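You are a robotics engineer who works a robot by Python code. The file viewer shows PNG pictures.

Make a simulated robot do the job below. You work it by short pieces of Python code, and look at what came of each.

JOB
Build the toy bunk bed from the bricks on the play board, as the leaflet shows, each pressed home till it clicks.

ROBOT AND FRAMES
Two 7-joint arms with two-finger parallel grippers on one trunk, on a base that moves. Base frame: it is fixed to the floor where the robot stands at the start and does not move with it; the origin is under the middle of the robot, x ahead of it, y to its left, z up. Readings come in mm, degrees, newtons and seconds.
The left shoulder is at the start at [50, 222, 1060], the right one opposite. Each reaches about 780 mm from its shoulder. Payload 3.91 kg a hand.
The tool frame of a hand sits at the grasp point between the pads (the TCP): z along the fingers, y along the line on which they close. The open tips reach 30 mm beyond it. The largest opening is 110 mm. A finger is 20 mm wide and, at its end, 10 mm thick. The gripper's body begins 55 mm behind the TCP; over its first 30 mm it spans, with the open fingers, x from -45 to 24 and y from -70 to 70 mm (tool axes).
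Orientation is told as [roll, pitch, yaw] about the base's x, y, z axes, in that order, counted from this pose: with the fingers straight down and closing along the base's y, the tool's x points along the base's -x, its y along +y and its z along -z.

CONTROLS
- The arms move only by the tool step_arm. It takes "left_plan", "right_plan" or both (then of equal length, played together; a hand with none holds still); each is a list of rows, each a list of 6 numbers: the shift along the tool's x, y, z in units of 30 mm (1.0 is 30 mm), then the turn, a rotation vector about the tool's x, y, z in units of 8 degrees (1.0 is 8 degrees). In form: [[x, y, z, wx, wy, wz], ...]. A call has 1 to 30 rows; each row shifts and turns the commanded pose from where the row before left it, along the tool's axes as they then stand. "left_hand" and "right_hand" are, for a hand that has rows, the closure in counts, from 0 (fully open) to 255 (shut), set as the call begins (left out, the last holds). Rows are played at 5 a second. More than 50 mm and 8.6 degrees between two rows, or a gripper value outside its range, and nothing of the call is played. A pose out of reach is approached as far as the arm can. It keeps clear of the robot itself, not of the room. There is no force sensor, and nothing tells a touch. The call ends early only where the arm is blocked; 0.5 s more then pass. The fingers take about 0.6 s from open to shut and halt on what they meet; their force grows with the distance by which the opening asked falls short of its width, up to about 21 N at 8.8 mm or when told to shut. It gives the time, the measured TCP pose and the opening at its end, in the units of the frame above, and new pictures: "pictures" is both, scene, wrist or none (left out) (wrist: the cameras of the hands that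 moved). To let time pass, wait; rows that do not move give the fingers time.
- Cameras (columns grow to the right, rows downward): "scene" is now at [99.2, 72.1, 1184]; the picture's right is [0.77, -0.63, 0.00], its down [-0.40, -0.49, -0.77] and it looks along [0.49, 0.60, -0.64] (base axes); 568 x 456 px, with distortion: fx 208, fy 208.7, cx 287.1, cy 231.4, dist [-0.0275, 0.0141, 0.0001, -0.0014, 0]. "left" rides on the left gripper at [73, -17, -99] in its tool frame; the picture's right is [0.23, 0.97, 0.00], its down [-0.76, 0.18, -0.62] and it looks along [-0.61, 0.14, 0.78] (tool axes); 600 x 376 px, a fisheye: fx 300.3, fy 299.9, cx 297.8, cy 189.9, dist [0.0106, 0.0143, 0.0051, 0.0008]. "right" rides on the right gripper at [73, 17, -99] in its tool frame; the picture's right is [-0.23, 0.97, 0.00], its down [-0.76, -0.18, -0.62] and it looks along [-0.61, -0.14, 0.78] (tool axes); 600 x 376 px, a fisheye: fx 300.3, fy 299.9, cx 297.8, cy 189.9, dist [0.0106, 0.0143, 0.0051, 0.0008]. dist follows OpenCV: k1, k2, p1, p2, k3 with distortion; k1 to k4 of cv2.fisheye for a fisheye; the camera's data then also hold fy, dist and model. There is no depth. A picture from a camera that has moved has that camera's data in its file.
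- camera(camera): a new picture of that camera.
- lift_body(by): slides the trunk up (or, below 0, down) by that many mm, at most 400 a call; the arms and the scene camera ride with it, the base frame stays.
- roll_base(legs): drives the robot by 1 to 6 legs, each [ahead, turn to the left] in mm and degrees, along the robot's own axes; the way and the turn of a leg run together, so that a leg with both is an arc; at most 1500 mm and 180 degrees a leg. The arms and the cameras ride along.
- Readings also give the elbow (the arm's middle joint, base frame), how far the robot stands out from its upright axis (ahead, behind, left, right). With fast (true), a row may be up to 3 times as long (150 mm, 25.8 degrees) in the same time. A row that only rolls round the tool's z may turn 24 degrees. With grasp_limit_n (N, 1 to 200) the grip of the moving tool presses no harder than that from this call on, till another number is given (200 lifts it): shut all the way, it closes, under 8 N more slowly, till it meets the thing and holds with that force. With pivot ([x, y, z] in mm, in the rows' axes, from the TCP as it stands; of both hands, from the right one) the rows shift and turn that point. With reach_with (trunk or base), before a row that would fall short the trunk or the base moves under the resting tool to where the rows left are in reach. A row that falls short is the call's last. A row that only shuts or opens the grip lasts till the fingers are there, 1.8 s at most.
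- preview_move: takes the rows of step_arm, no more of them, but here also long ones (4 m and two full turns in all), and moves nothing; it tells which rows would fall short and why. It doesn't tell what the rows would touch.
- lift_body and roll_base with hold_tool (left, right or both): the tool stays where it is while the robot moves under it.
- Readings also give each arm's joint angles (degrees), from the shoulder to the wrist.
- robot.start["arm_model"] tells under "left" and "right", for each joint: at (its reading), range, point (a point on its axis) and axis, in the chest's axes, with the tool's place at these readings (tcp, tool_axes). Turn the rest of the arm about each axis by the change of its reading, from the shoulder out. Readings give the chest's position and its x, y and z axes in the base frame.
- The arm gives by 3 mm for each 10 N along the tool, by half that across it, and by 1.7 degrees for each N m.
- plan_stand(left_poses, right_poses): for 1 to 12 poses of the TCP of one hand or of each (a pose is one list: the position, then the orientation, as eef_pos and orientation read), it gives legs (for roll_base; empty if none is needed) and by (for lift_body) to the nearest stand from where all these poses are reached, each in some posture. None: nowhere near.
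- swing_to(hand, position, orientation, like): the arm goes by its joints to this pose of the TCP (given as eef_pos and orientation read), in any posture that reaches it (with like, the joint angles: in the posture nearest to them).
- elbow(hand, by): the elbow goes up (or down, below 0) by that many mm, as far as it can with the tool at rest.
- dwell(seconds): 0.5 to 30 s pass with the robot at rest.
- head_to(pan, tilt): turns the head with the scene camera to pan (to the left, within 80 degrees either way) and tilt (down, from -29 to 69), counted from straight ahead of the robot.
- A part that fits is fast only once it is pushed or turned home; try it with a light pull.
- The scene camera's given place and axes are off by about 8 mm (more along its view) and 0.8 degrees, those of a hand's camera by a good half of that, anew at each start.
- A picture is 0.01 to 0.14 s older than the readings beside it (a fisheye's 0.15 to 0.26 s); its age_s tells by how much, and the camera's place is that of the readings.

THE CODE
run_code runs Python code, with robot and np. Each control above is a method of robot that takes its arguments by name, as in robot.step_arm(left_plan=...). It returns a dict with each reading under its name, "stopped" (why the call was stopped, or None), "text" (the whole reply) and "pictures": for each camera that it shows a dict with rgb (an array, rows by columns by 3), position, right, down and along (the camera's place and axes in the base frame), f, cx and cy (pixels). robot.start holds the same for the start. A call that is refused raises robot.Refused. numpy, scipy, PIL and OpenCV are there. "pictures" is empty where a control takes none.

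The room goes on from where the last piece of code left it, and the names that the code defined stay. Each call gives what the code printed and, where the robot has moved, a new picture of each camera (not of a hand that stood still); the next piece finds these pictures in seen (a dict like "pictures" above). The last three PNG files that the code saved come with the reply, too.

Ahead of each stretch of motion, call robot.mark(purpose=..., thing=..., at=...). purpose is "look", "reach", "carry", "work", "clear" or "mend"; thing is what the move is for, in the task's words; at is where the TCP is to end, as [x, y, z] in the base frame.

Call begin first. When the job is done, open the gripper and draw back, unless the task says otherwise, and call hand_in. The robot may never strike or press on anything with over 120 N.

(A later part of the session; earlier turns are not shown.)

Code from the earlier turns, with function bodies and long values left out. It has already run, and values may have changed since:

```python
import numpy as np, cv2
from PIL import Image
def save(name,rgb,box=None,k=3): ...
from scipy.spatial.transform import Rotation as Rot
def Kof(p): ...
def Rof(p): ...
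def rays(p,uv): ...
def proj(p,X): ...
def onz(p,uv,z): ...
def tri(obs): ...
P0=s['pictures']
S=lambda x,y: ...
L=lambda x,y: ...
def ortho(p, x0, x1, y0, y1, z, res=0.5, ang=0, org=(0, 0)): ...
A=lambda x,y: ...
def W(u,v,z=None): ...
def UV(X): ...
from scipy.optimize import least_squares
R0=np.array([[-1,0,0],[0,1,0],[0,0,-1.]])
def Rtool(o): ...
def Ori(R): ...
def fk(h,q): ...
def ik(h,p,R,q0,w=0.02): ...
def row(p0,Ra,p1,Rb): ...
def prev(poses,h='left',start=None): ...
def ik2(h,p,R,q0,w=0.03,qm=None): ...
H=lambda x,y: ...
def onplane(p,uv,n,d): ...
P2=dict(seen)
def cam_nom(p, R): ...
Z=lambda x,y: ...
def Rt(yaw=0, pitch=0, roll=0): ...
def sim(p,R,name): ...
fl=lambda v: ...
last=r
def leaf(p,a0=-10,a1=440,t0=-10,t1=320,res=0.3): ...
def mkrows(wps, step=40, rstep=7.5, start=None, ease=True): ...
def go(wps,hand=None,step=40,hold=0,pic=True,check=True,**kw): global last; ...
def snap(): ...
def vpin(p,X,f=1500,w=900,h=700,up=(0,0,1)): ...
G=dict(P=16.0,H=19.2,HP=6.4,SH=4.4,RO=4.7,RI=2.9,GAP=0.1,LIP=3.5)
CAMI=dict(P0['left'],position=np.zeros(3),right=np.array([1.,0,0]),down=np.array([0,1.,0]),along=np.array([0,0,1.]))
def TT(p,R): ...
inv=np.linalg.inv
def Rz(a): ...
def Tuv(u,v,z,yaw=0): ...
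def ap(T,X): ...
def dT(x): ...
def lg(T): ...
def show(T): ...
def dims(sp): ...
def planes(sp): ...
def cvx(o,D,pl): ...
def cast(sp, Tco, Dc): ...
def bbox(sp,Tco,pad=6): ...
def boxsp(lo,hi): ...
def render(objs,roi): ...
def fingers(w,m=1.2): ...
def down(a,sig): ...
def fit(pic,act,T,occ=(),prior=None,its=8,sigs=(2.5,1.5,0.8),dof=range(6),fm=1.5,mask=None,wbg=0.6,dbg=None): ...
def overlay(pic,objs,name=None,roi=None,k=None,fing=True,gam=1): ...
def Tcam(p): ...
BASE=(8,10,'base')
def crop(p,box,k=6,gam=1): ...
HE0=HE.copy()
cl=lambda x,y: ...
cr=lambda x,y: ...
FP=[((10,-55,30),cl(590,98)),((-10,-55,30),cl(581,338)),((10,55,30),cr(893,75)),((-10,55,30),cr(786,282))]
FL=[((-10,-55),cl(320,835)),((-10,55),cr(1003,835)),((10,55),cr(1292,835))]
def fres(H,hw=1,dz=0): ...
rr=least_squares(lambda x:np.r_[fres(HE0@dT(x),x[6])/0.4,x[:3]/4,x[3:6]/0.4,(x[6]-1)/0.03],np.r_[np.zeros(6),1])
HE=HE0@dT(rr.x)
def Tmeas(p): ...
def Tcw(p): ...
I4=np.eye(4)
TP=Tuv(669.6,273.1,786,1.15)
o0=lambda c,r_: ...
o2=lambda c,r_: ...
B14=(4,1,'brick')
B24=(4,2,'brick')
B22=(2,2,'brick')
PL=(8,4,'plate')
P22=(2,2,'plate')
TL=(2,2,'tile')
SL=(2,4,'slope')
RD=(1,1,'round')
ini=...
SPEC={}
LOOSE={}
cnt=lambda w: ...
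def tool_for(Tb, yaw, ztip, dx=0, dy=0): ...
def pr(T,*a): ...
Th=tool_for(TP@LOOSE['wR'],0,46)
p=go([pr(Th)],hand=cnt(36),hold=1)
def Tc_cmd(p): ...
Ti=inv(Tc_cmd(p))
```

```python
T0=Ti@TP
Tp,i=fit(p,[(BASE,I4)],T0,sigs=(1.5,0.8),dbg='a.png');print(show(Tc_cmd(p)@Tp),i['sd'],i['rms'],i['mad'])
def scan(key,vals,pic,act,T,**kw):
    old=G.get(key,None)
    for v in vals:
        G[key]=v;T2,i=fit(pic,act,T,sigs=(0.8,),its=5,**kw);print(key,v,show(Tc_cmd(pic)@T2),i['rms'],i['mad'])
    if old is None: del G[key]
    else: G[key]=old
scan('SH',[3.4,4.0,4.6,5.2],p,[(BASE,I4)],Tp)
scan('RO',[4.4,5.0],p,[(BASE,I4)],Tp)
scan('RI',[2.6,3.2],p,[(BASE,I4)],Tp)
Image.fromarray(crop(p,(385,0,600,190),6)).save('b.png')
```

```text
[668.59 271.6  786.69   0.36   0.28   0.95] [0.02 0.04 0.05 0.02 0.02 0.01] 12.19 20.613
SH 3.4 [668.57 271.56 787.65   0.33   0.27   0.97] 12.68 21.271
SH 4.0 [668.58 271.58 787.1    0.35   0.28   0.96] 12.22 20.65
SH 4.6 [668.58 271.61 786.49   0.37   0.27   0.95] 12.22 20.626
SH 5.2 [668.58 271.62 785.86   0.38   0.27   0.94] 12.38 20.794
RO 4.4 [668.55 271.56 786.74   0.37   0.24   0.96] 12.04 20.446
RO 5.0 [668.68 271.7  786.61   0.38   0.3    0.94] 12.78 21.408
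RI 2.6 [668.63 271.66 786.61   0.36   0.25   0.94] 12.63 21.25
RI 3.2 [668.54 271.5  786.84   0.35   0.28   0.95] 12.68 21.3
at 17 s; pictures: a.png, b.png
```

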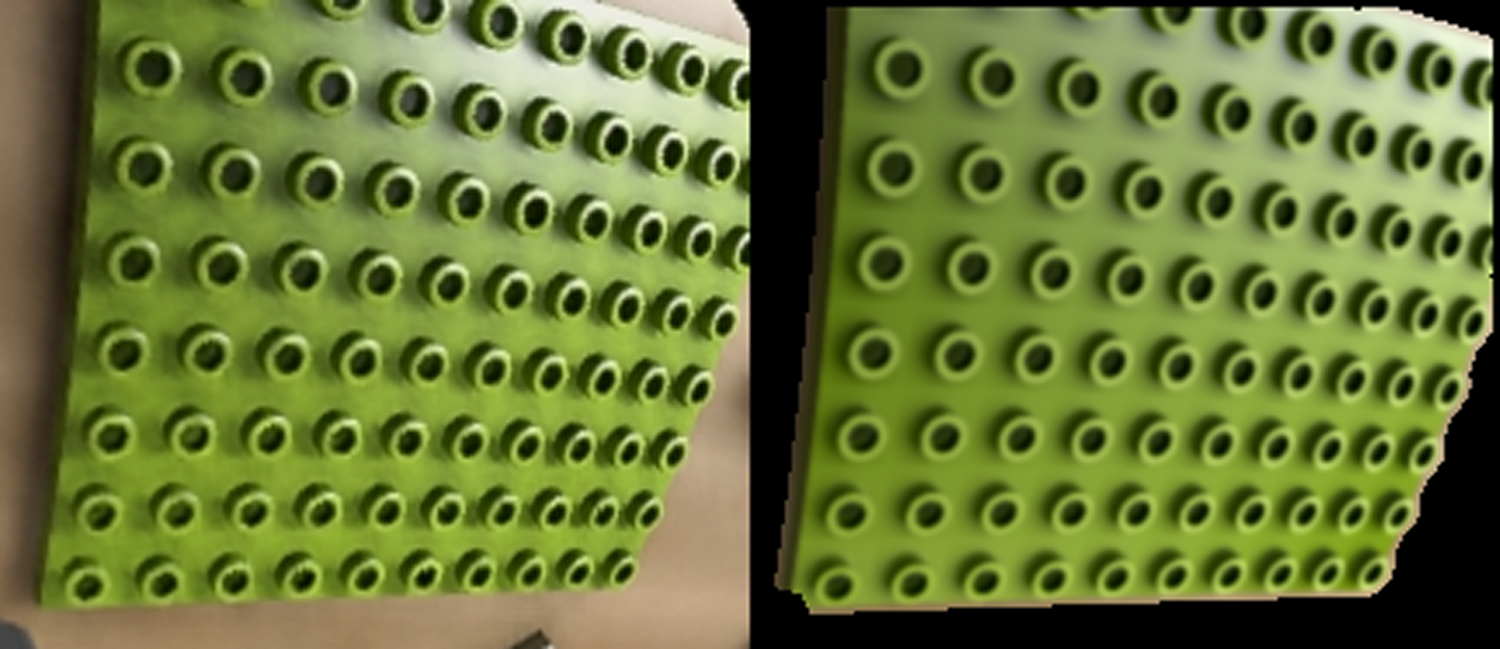

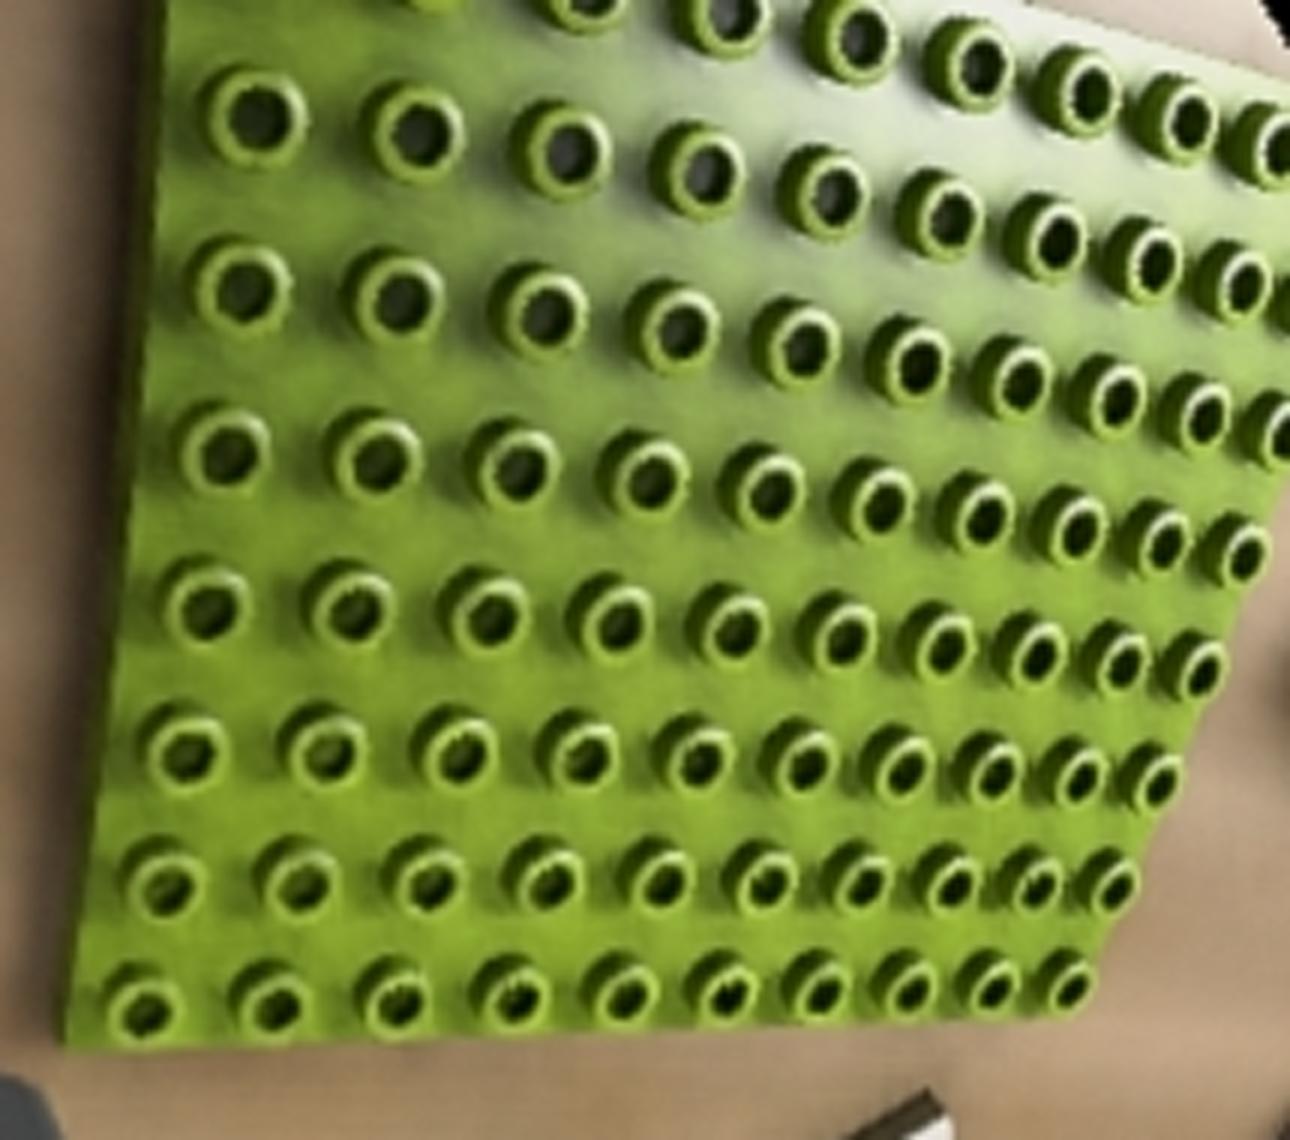

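```python
G['RO']=4.6
Tp,i=fit(p,[(BASE,I4)],Tp,sigs=(0.8,));p['Tp']=Tp
for n in ['wR','lb','oR','red','wB1','tA','brown']:
    T,i=fit(p,[(SPEC[n],I4)],Tp@LOOSE[n],dof=(0,1,2,5),sigs=(1.5,0.8),dbg='a.png' if n=='wR' else 'b.png' if n=='oR' else None)
    print(n,lg(inv(Tp)@T),i['sd'],i['rms'],lg(LOOSE[n])[[0,1,5]])
    if n=='wR': Tb=T
Image.fromarray(crop(p,(225,105,385,225),9,.6)).save('c.png')
```

```text
wR [  14.98 -140.6    -0.62   -0.      0.    -16.78] [0.1  0.05 0.25 0.   0.   0.09] 8.0 [  14.88 -140.64  -17.02]
lb [ -83.73 -217.64    0.65    0.     -0.      4.47] [0.02 0.07 0.12 0.   0.   0.04] 7.03 [ -83.06 -218.      4.38]
oR [  45.74 -222.72    0.25    0.     -0.    -63.14] [0.18 0.08 0.22 0.   0.   0.08] 5.23 [  45.7  -222.74  -63.11]
red [  52.63 -299.35   -1.75   -0.      0.    -30.08] [0.45 0.24 0.44 0.   0.   0.21] 3.51 [  49.91 -295.78  -29.23]
wB1 [113.68 -17.6   -0.53   0.     0.   -72.12] [0.1  0.27 0.21 0.   0.   0.08] 4.79 [112.23 -18.94 -72.33]
tA [102.79  59.68  -0.65  -0.     0.    32.99] [0.88 0.32 0.62 0.   0.   0.23] 4.53 [101.41  58.16  33.25]
brown [ -74.9  -288.62   -0.13   -0.      0.     -8.34] [0.04 0.28 0.27 0.   0.   0.15] 3.45 [ -73.99 -288.72   -7.88]
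at 17 s; pictures: a.png, b.png, c.png
```

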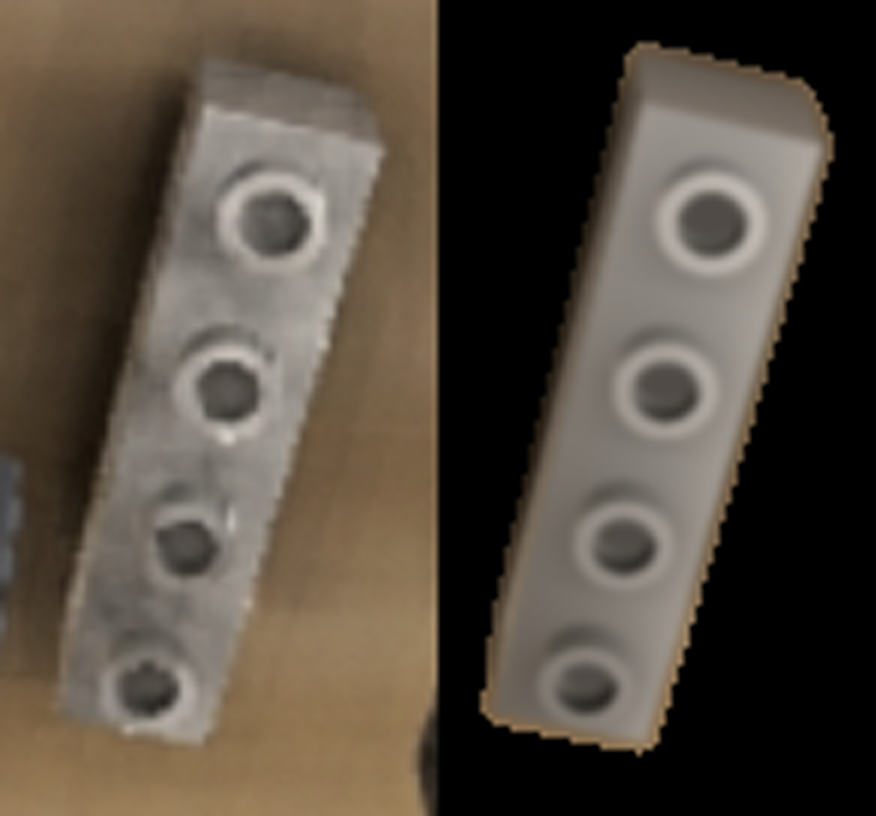

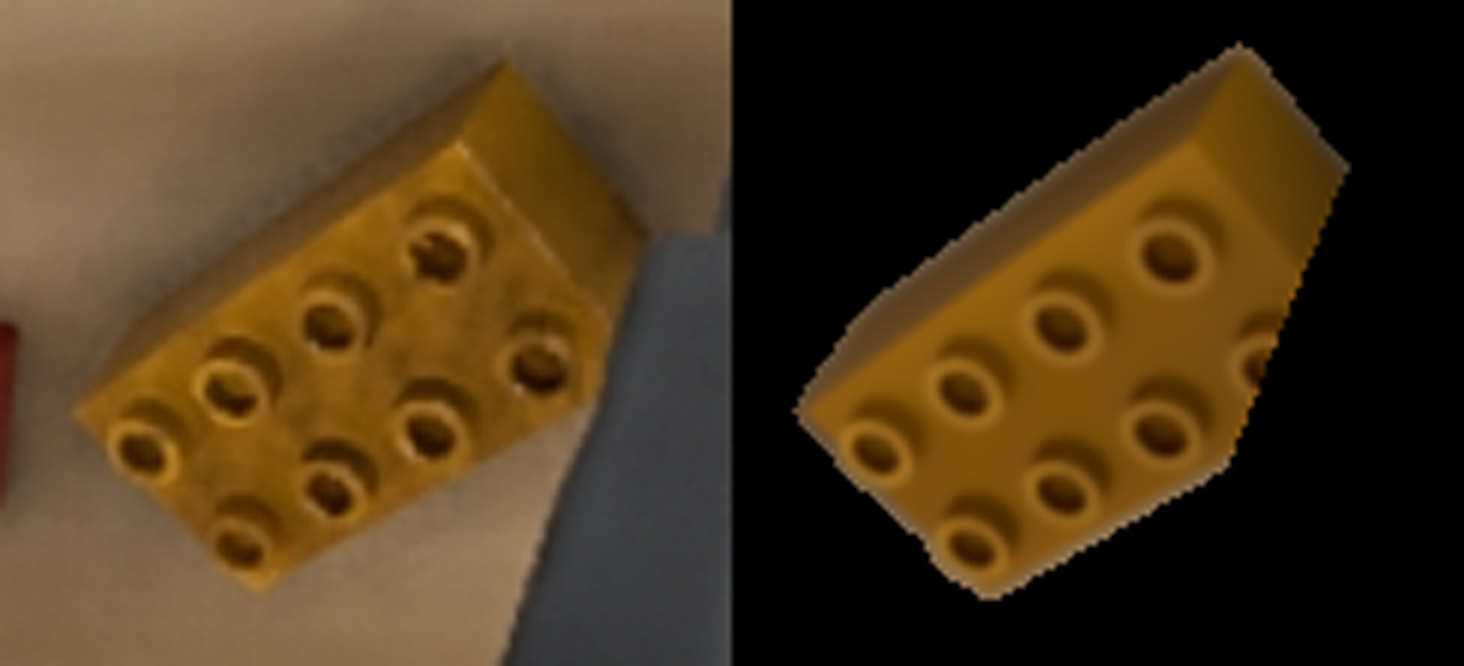

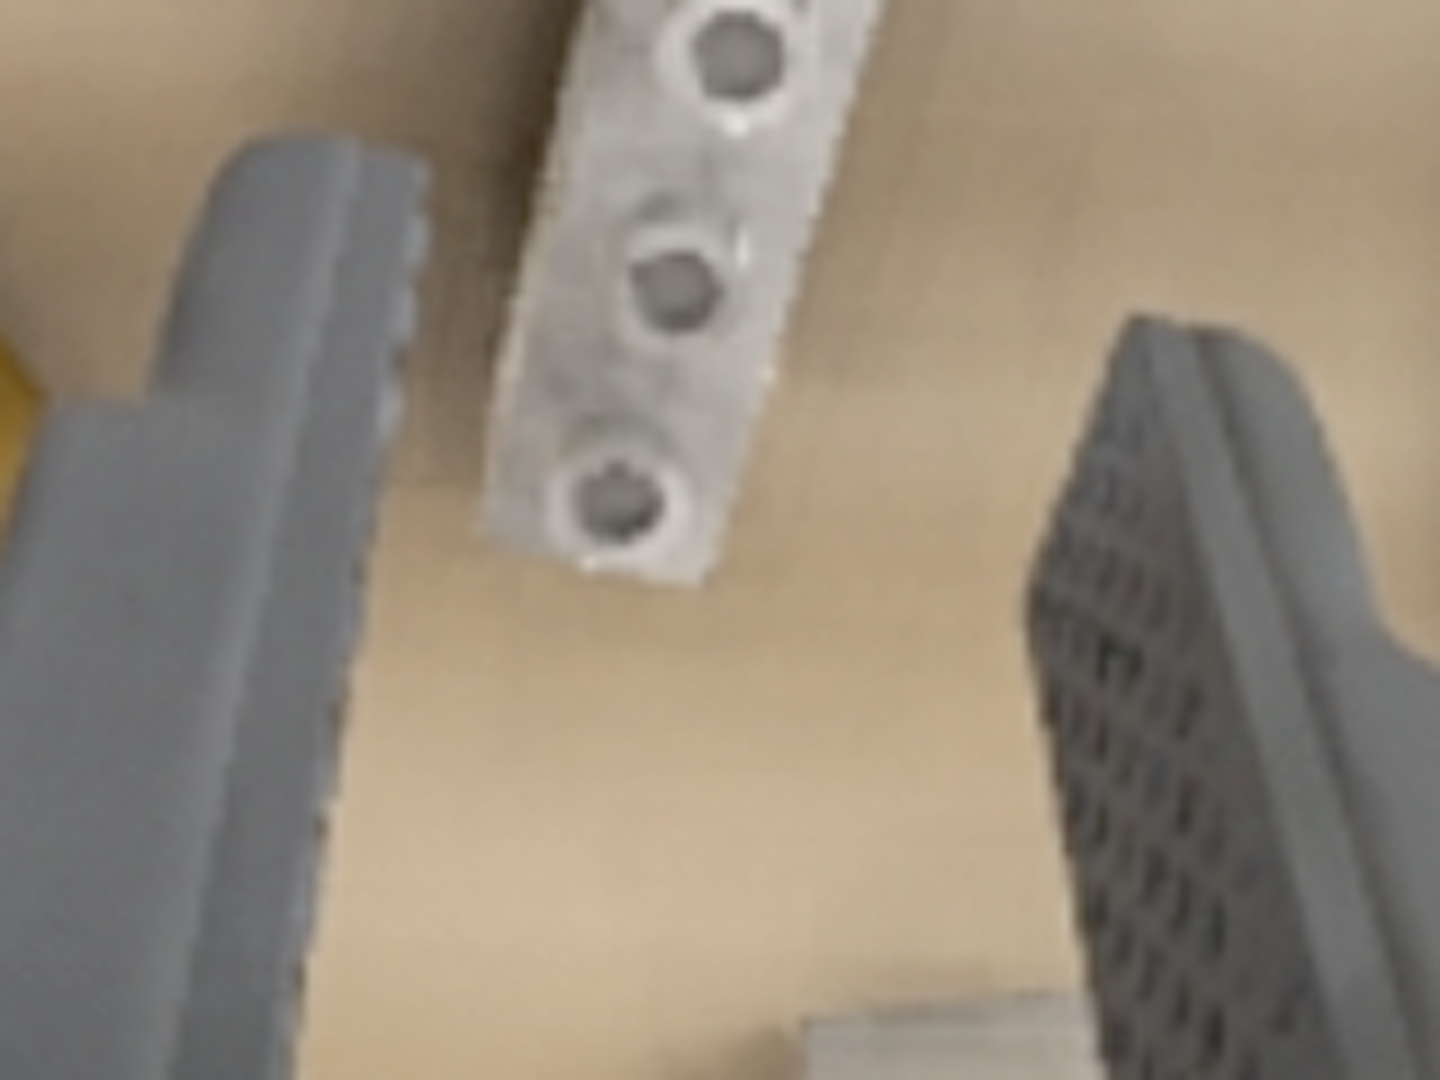

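```python
c9=lambda x,y:(225+(x+.5)/9-.5,105+(y+.5)/9-.5)
FP+=[((10,-17.95,30),c9(430,160)),((10,17.95,30),c9(1128,315)),((-10,17.95,30),c9(1025,590))]
def fres(H,hw=1,dw=0):
    Hi=inv(H);o=[]
    for X,uv in FP: o+=list(proj(CAMI,ap(Hi,[X[0]*hw,X[1]+np.sign(X[1])*dw,X[2]]))[0]-uv)
    for (x,y),uv in FL:
        q=proj(CAMI,ap(Hi,[[x*hw,y+np.sign(y)*dw,z] for z in np.linspace(-50,30,81)]));i=min(np.argmin(np.linalg.norm(q-uv,axis=1)),79)
        d=q[i+1]-q[i];d/=np.linalg.norm(d);e=np.array(uv)-q[i];o.append(d[0]*e[1]-d[1]*e[0])
    return np.array(o)
CAL=[p]
def calib(sp=0.7,sr=0.12,verbose=True):
    global HE,TP,XC
    def f(x):
        H=HE0@dT(x[:6]);Tq=Tuv(x[8],x[9],x[10],x[11]);o=[fres(H,x[6],x[7])/0.6,x[:3]/5,x[3:6]/0.45,[(x[6]-1)/0.03,x[7]/0.5]]
        for c in CAL:
            Tt=Tq@inv(c['Tp'])@inv(H);Tm=TT(*c['meas'])
            o+=[(Tt[:3,3]-Tm[:3,3])/sp,lg(inv(Tm)@Tt)[3:]/sr]
        for c in (P0['left'],P2['left']):
            d=lg(inv(Tq)@Tmeas(c)@H@c['Tp']);o+=[d[:3]/2.0,d[5:]/0.2]
        return np.concatenate(o)
    rr=least_squares(f,np.r_[lg(inv(HE0)@HE),1,0,669,272,786,1],loss='soft_l1',f_scale=2)
    x=XC=rr.x;HE=HE0@dT(x[:6]);TP=Tuv(*x[8:12])
    if verbose: print('calib',x,HE[:3,3],'sd',np.sqrt(np.diag(inv(rr.jac.T@rr.jac))),'\n',fres(HE,x[6],x[7]))
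calib()
def toolvis(p): return TP@inv(p['Tp'])@inv(HE)
print('tool vis',show(toolvis(p)@TT([0,0,0],R0)),'cmd',show(TT(*p['cmd'])@TT([0,0,0],R0)))
T,i=fit(p,[(B14,I4)],Tp@LOOSE['wR'],dof=(0,1,5),sigs=(0.8,));LOOSE['wR']=inv(Tp)@T
print('brick in tool',lg(HE@T@TT([0,0,0],R0)))
```

```text
calib [ -3.33  -1.92   4.82  -0.25  -0.28   0.02   0.96   0.64 668.86 270.67 786.87   0.81] [ 70.79 -19.92 -94.04] sd [0.36 0.34 0.8  0.12 0.14 0.11 0.01 0.25 0.82 0.65 0.96 0.17] 
 [ 0.26 -0.22 -0.04  0.79  0.27 -0.08  0.47 -0.53  0.21 -0.15  0.22 -0.92 -0.32  0.83  0.25 -0.31  1.39]
tool vis [687.76 132.14 861.77  -0.04  -0.02 -15.75] cmd [687.3  132.79 862.     0.     0.   -15.87]
brick in tool [ 1.62 -2.31 74.89 -0.04  0.02  0.23]
at 17 s; pictures: none, as the robot has not moved
```

```python
def tgt(c0,c1,r0,r1,z,yaw=0): return TT([((r0+r1)/2-3.5)*16,(4.5-(c0+c1)/2)*16,z],Rz(yaw))
def level(T):
    a=np.degrees(np.arctan2(T[1,0],T[0,0]));return TT(T[:3,3],Rz(a))
def up(T,h): 
    T=T.copy();T[2,3]+=h;return T
Tbw=level(Tc_cmd(p)@T)      # brick in the commanded frame
Tg=tool_for(Tbw,0,8)
GR=inv(Tg)@Tbw              # brick in tool
robot.mark(purpose='reach',thing='white 1x4 brick',at=fl(Tg[:3,3]))
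go([pr(up(Tg,8),20),pr(Tg,8)],pic=False)
pg=go([],hand=255,hold=1)
Tt=tgt(8,8,3,6,6.4);Tpl=TP@Tt@inv(GR)
if 12<last['left_width']<18:
    robot.mark(purpose='carry',thing='white 1x4 brick',at=fl(Tpl[:3,3]))
    p=go([pr(up(Tg,28),14),pr(up(Tpl,22),30),pr(up(Tpl,12),10)],hold=1)
    Ti=inv(Tc_cmd(p));overlay(p,[(BASE,Ti@TP),(B14,inv(HE)@GR)],'a.png',(150,0,500,260),4)
```

```text
t 17.9 stop None cmd [685.11 131.01 825.11] err [ 0.07 -0.45 -1.71] rot [ 0.03  0.1  -0.21] w 35.9 q [51.5, 44.9, -57.3, 93.9, 64.1, -94.8, 49.4] chest 1128.8
t 18.4 stop None cmd [685.11 131.01 825.11] err [ 0.11 -0.59 -1.61] rot [ 0.    0.   -0.21] w 14.7 q [51.5, 44.9, -57.3, 93.9, 64.1, -94.8, 49.4] chest 1128.8
t 20.0 stop None cmd [685.65 214.91 843.27] err [1.81 1.31 0.63] rot [-0.1   0.1  -0.41] w 14.7 q [46.7, 59.7, -51.9, 100.9, 70.1, -92.7, 59.7] chest 1129.0
at 20 s; pictures: scene, left, a.png
```

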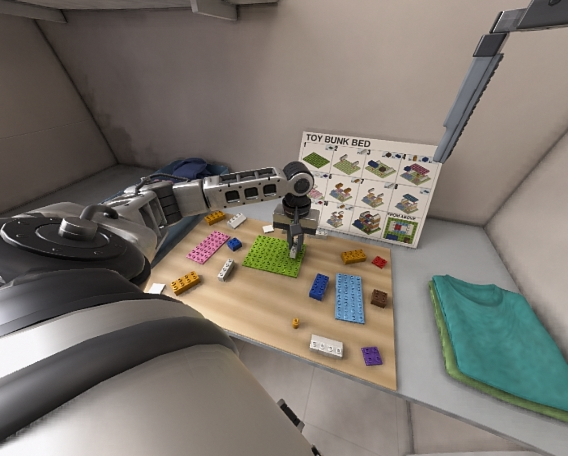

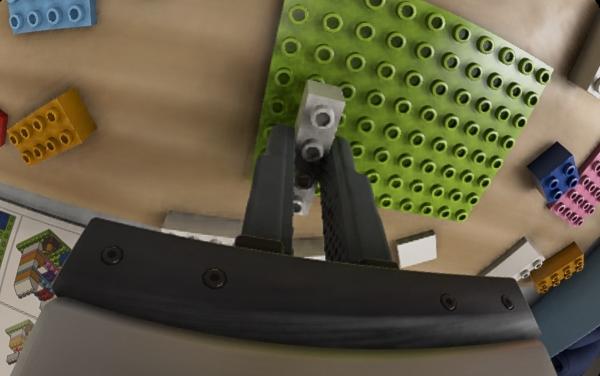

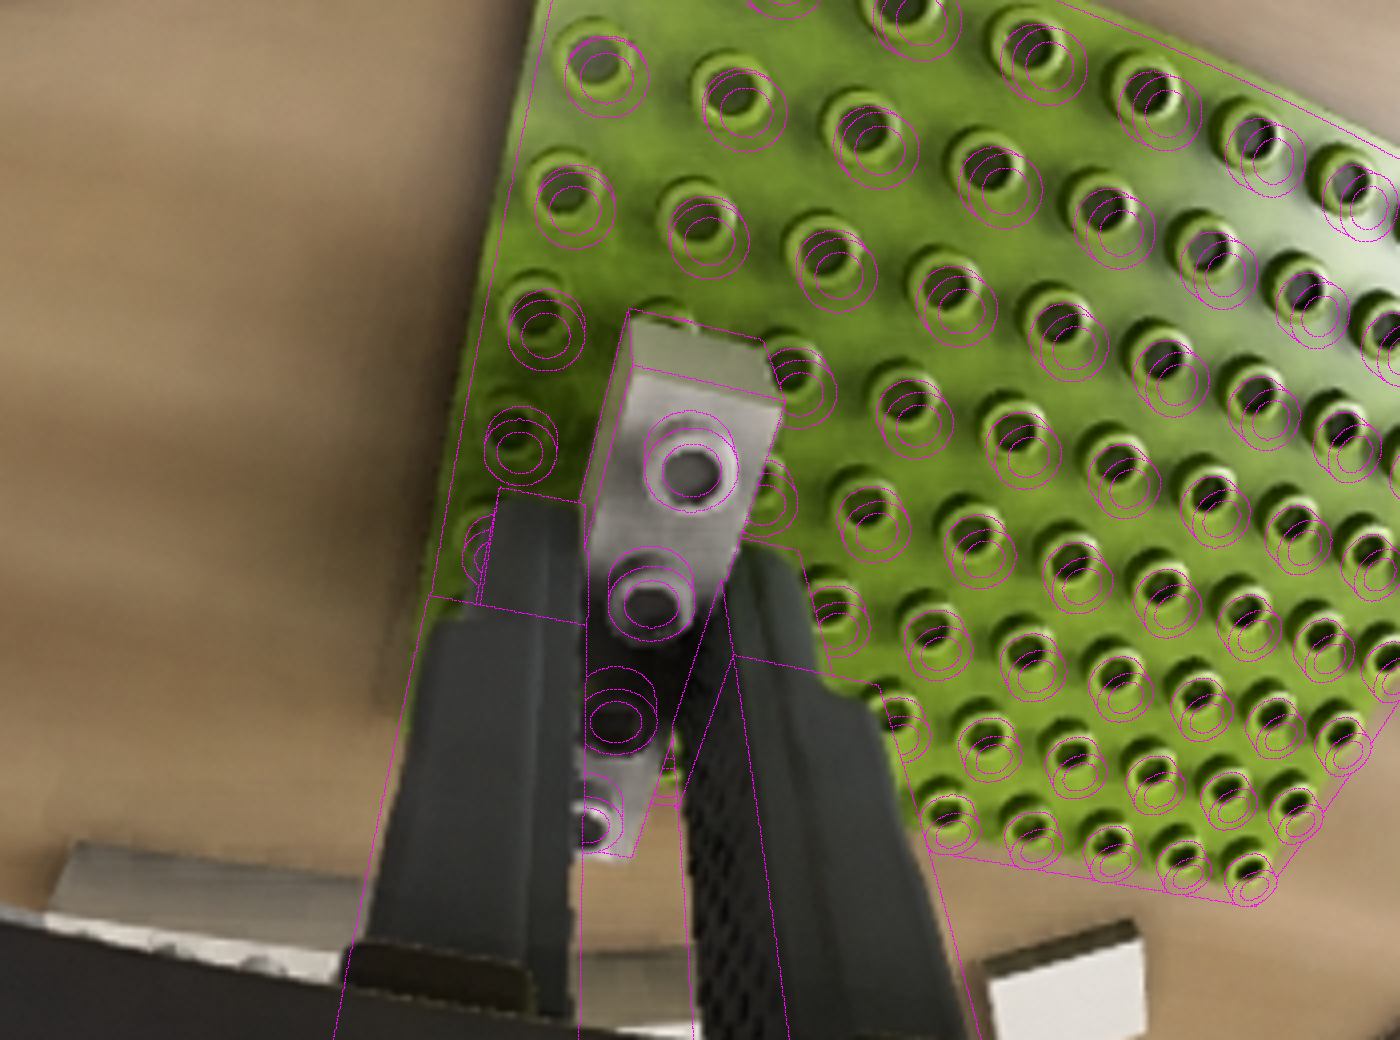

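```python
BUILT=[(BASE,I4)]
def fitplate(p,held=None,T0=None,dbg=None,sigs=(2.5,1.5,0.8),act=None):
    T0=inv(Tc_cmd(p))@TP if T0 is None else T0
    T,i=fit(p,act or BUILT,T0,occ=[held] if held else [],sigs=sigs,prior=(T0,[8,8,8,1,1,1.5]),dbg=dbg,its=6)
    p['Tp']=T;p['ip']=i
    Tv=toolvis(p);Tc_=TT(*p['cmd'])
    print(' plate fit sd',i['sd'],'rms',i['rms'],'| tool vis-cmd',UV(Tv[:3,3]-Tc_[:3,3]),UV(np.degrees(Rot.from_matrix(Tv[:3,:3]@Tc_[:3,:3].T).as_rotvec())))
    return T
def fitheld(p,sp,G_,sg=(1.5,1.5,0.7,1,1,1),dbg=None,dof=range(6),sigs=(1.5,0.8)):
    T0=inv(HE)@G_
    T,i=fit(p,[(sp,I4)],T0,sigs=sigs,prior=(T0,sg),dbg=dbg,dof=dof,wbg=0.4)
    print(' held vs expected',lg(inv(T0)@T),'sd',i['sd'],'rms',i['rms'])
    return T
Tp=fitplate(p,(B14,inv(HE)@GR),dbg='a.png')
Th_=fitheld(p,B14,GR,dbg='b.png')
print('brick rel target',lg(inv(Tp@Tt)@Th_))
Tpg=fitplate(pg,(B14,inv(HE)@GR));Thg=fitheld(pg,B14,GR);print('at grasp',lg(inv(Tpg@LOOSE['wR'])@Thg))
```

```text
plate fit sd [0.02 0.03 0.06 0.03 0.03 0.01] rms 13.7 | tool vis-cmd [1.73 1.8  3.42] [-0.22  0.27 -0.22]
 held vs expected [ 0.98 -0.28 -0.09 -0.27 -0.11 -1.14] sd [0.21 0.15 0.29 0.35 0.28 0.18] rms 10.43
brick rel target [ 2.56  1.34 15.33 -0.48  0.16 -1.36]
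 plate fit sd [0.02 0.04 0.03 0.02 0.02 0.01] rms 12.74 | tool vis-cmd [ 0.22 -0.03 -0.41] [ 0.1   0.36 -0.17]
 held vs expected [ 1.18 -0.01 -0.2  -0.24 -0.47 -1.08] sd [0.28 0.18 0.35 0.44 0.42 0.21] rms 9.75
at grasp [ 0.49  0.57 -0.38 -0.25 -0.09 -1.36]
at 20 s; pictures: a.png, b.png
```

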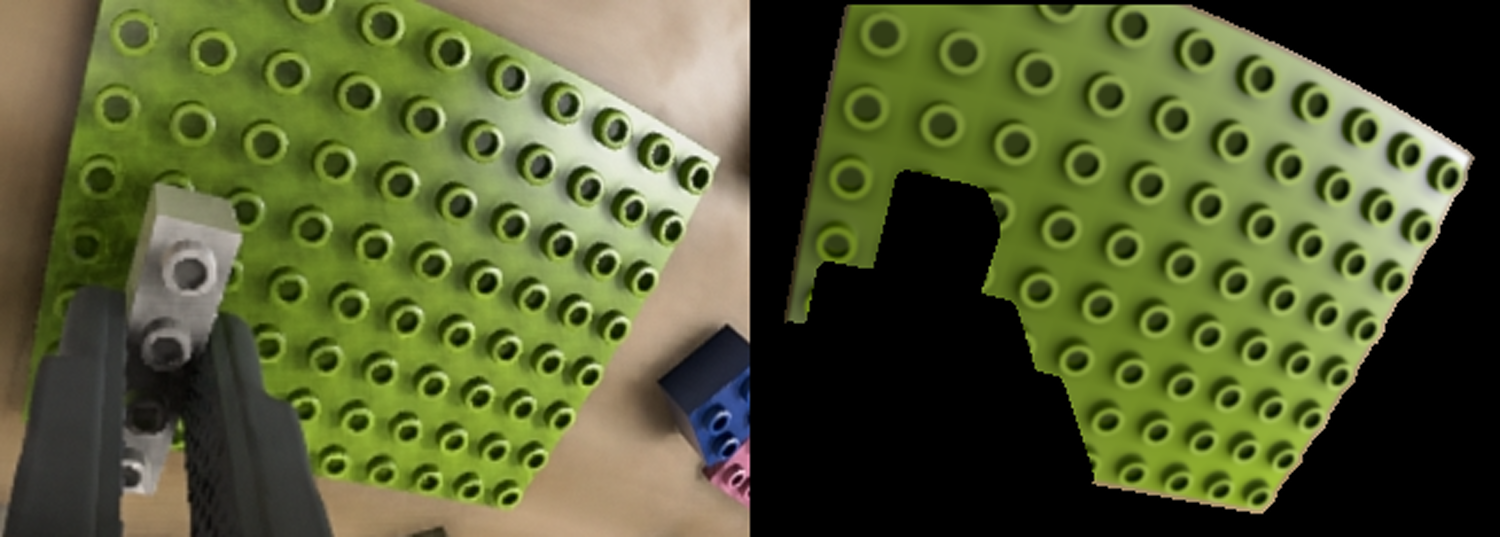

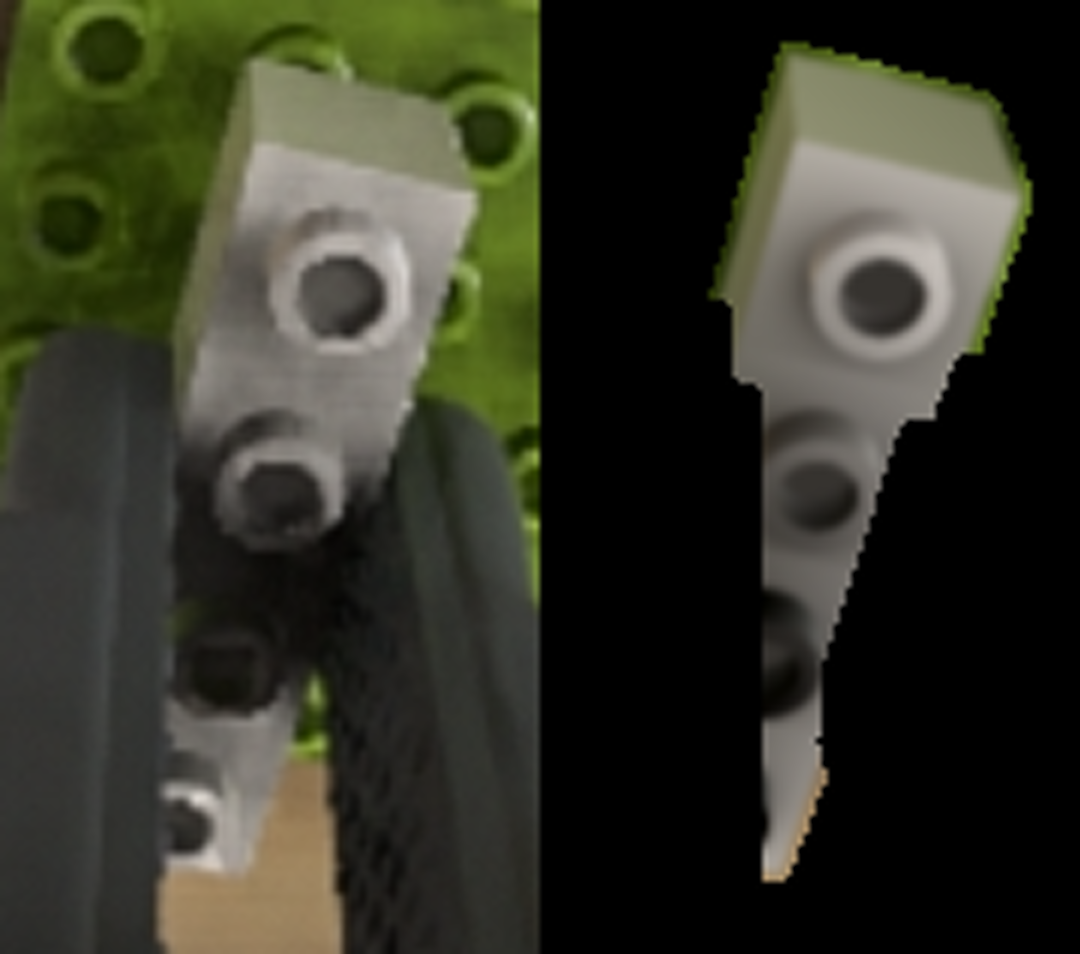

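```python
src=open('vis.py').read()
old=src[src.index("        w0=w.copy()\n"):src.index("        kx=np.array")]
new='''        w0=w.copy();gain=np.ones(cov.shape,np.float32);yy_=(I-syn).astype(np.float32)
        for _ in range(4):
            Bm=(Bf[ok]*gain[ok][:,None]).astype(np.float64)
            Hh=(Bm*w[:,None]).T@Bm+np.eye(Bm.shape[1])*0.02;co=np.linalg.solve(Hh,(Bm*w[:,None]).T@y)
            if _<3:
                m0=(Bf@co.astype(np.float32));wk=(ok*cov**2).astype(np.float32);gs=GS+sig
                gain=((cv2.GaussianBlur(wk*(m0*yy_).sum(-1),(0,0),gs)+20)/(cv2.GaussianBlur(wk*(m0*m0).sum(-1),(0,0),gs)+20)).clip(0.05,3).astype(np.float32)
                res=y-(m0*gain[...,None])[ok]
            else: res=y-Bm@co
            rn=np.linalg.norm(res,axis=1);sc_=max(np.median(rn)*2.5,6)
            if _<3: w=w0/(1+(rn/sc_)**2)
        syn=(syn+(Bf@co.astype(np.float32))*gain[...,None]).astype(np.float32)
'''
src=src.replace(old,new);open('vis.py','w').write(src)
GS=5.0
exec(src[src.index('def fit('):src.index('def overlay')])
p2=snap();print(np.abs(p2['rgb'].astype(int)-p['rgb']).mean(),p2['position']-p['position'])
Tp2=fitplate(p2,(B14,inv(HE)@GR),T0=Tp,sigs=(1.5,0.8))
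Th2=fitheld(p2,B14,GR,dbg='b.png')
print('brick rel target',lg(inv(Tp2@Tt)@Th2))
Thg=fitheld(pg,B14,GR,dbg='a.png')
```

```text
6.695771276595745 [0. 0. 0.]
 plate fit sd [0.01 0.02 0.04 0.03 0.02 0.01] rms 10.64 | tool vis-cmd [1.74 1.79 3.49] [-0.24  0.29 -0.21]
 held vs expected [ 1.1  -0.39 -0.05 -0.33 -0.43 -1.37] sd [0.15 0.11 0.22 0.25 0.21 0.12] rms 7.48
brick rel target [ 2.67  1.21 15.44 -0.57 -0.14 -1.58]
 held vs expected [ 1.44 -0.06 -0.59 -0.49 -0.79 -1.22] sd [0.19 0.12 0.24 0.31 0.27 0.11] rms 6.47
at 20 s; pictures: b.png, a.png
```

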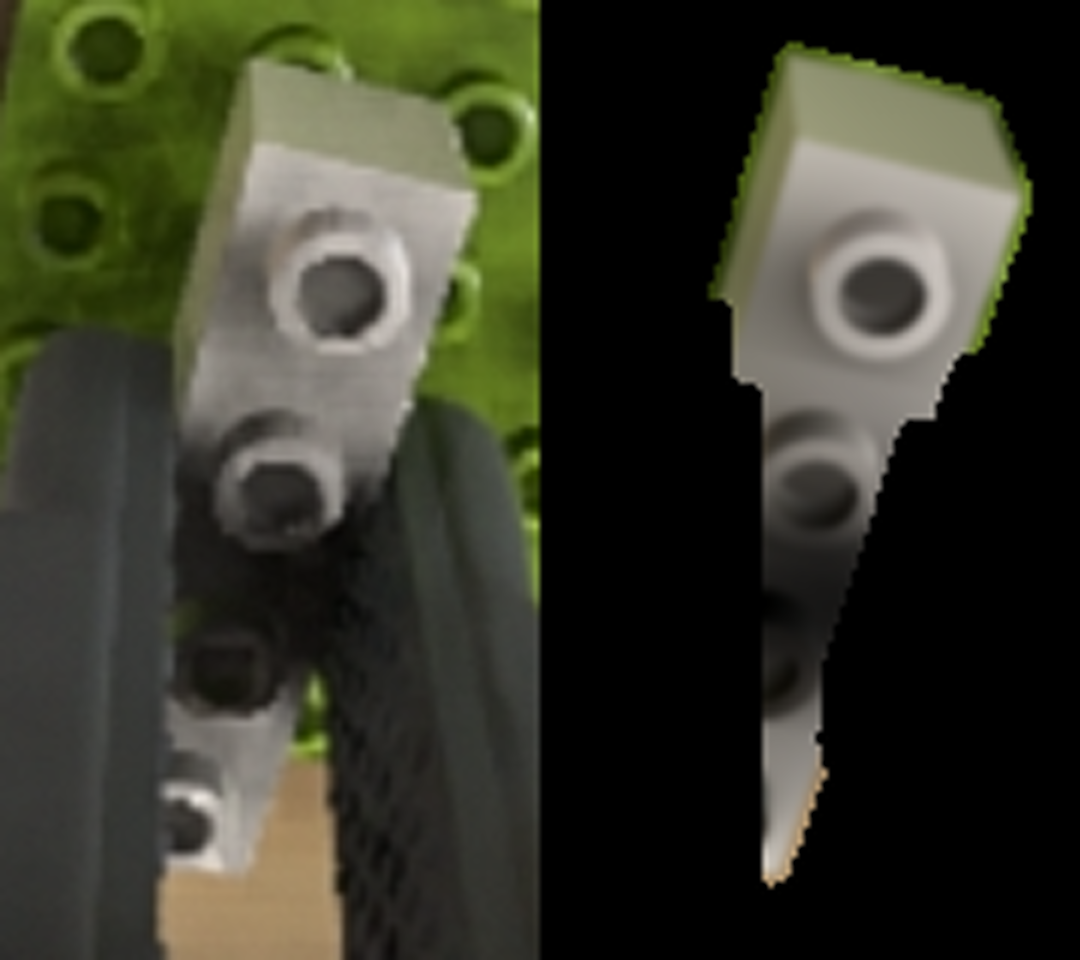

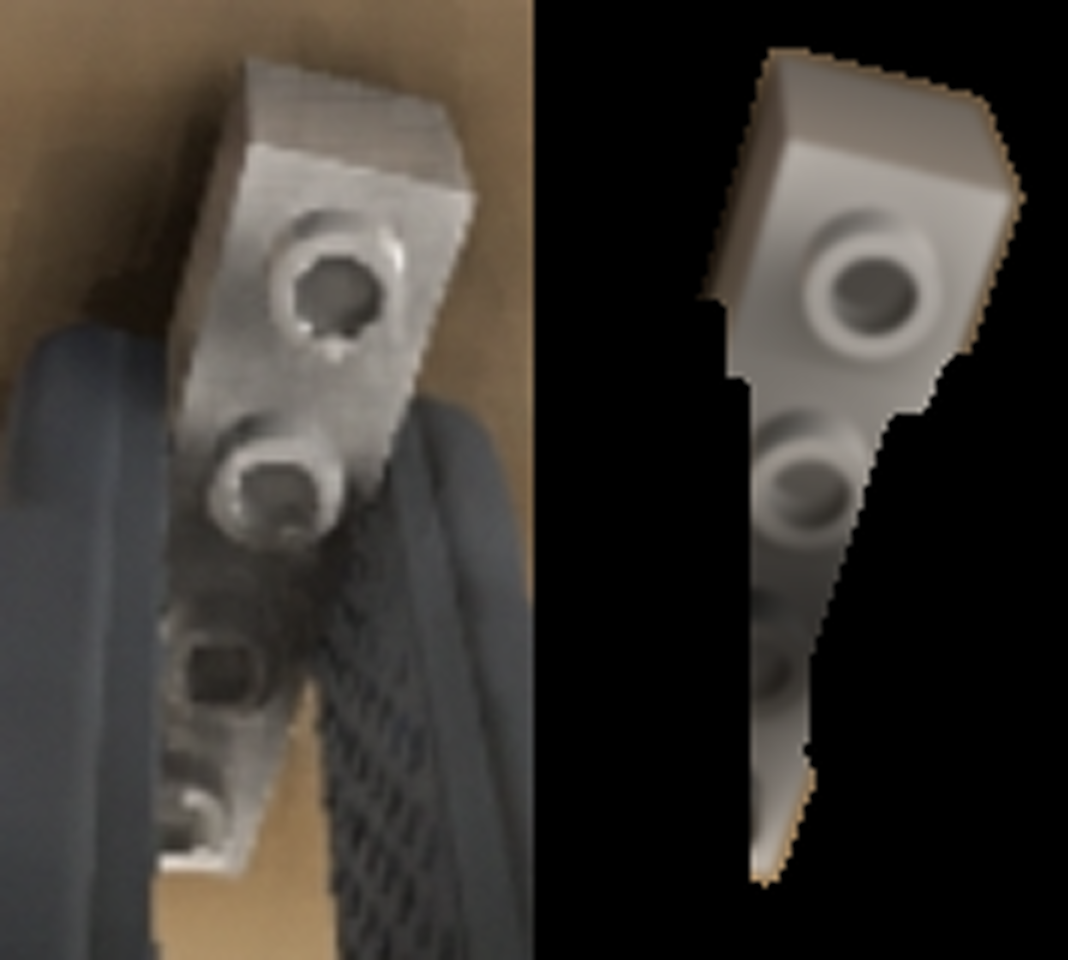

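```python
Rch=Rz(0.49)
for c in (CAL[0],pg,p2):
    a,b,_=fk('left',c['q']);print('fk-cmd',UV(Rch@a+[97,165,1129.2]-c['cmd'][0]),'meas-cmd',UV(c['meas'][0]-c['cmd'][0]),'vis-cmd',UV(toolvis(c)[:3,3]-c['cmd'][0]),'cam in plate',inv(c['Tp'])[:3,3])
for c,ns in ((p2,['lb','oR','b22','wB2','tA','sBL']),(pg,['oR','red','tA','wB1'])):
  for n in ns:
    T,i=fit(c,[(SPEC[n],I4)],c['Tp']@LOOSE[n],dof=(0,1,2,5),sigs=(1.5,0.8))
    print(n,lg(inv(c['Tp'])@T),i['sd'],i['rms'],lg(LOOSE[n])[[0,1,5]])
overlay(p2,[(BASE,p2['Tp']),(B14,Th2)]+[(SPEC[n],p2['Tp']@LOOSE[n]) for n in LOOSE if n!='wR'],'a.png',(0,0,600,300),3)
overlay(pg,[(BASE,pg['Tp']),(B14,Thg)]+[(SPEC[n],pg['Tp']@LOOSE[n]) for n in LOOSE if n!='wR'],'b.png',(0,0,600,300),3)
```

```text
fk-cmd [-0.6  -0.72 -0.5 ] meas-cmd [ 0.28 -0.73 -0.5 ] vis-cmd [ 0.46 -0.65 -0.23] cam in plate [ -56.6  -137.63  168.92]
fk-cmd [-1.45 -0.06 -0.93] meas-cmd [ 0.11 -0.59 -1.61] vis-cmd [ 0.22 -0.03 -0.41] cam in plate [ -58.43 -138.34  132.33]
fk-cmd [ 0.58  1.49 -0.18] meas-cmd [1.81 1.31 0.63] vis-cmd [1.74 1.79 3.49] cam in plate [-52.6  -73.51 154.38]
lb [ -83.68 -217.65    0.6     0.     -0.      4.52] [0.04 0.2  0.2  0.   0.   0.07] 6.06 [ -83.06 -218.      4.38]
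oR [  45.72 -222.75    0.55    0.     -0.    -63.12] [0.24 0.05 0.18 0.   0.   0.07] 5.17 [  45.7  -222.74  -63.11]
b22 [  0.4  134.15  -1.09  -0.    -0.   -28.84] [0.13 0.4  0.28 0.   0.   0.17] 5.92 [  1.02 131.81 -29.93]
wB2 [ 103.19 -100.95    8.11   -0.     -0.    -84.9 ] [0.29 0.73 0.67 0.   0.   0.27] 3.09 [ 111.17 -103.98  -85.81]
tA [102.14  58.74   0.34  -0.     0.    33.27] [0.64 0.14 0.49 0.   0.   0.2 ] 3.23 [101.41  58.16  33.25]
sBL [ 113.68  189.3    -4.59    0.     -0.   -106.24] [1.67 0.38 0.89 0.   0.   0.37] 5.27 [ 106.37  174.35 -106.17]
oR [  46.21 -223.15   -0.21    0.     -0.    -63.03] [0.15 0.07 0.15 0.   0.   0.08] 4.22 [  45.7  -222.74  -63.11]
red [  46.64 -287.92    4.88   -0.     -0.    -20.11] [3.89 3.36 3.44 0.   0.   1.83] 7.89 [  49.91 -295.78  -29.23]
tA [104.17  61.34  -1.67  -0.    -0.    33.03] [1.01 0.35 0.55 0.   0.   0.31] 5.97 [101.41  58.16  33.25]
wB1 [114.35 -17.15  -0.93   0.    -0.   -72.15] [0.2  0.43 0.27 0.   0.   0.15] 3.41 [112.23 -18.94 -72.33]
at 20 s; pictures: a.png, b.png
```

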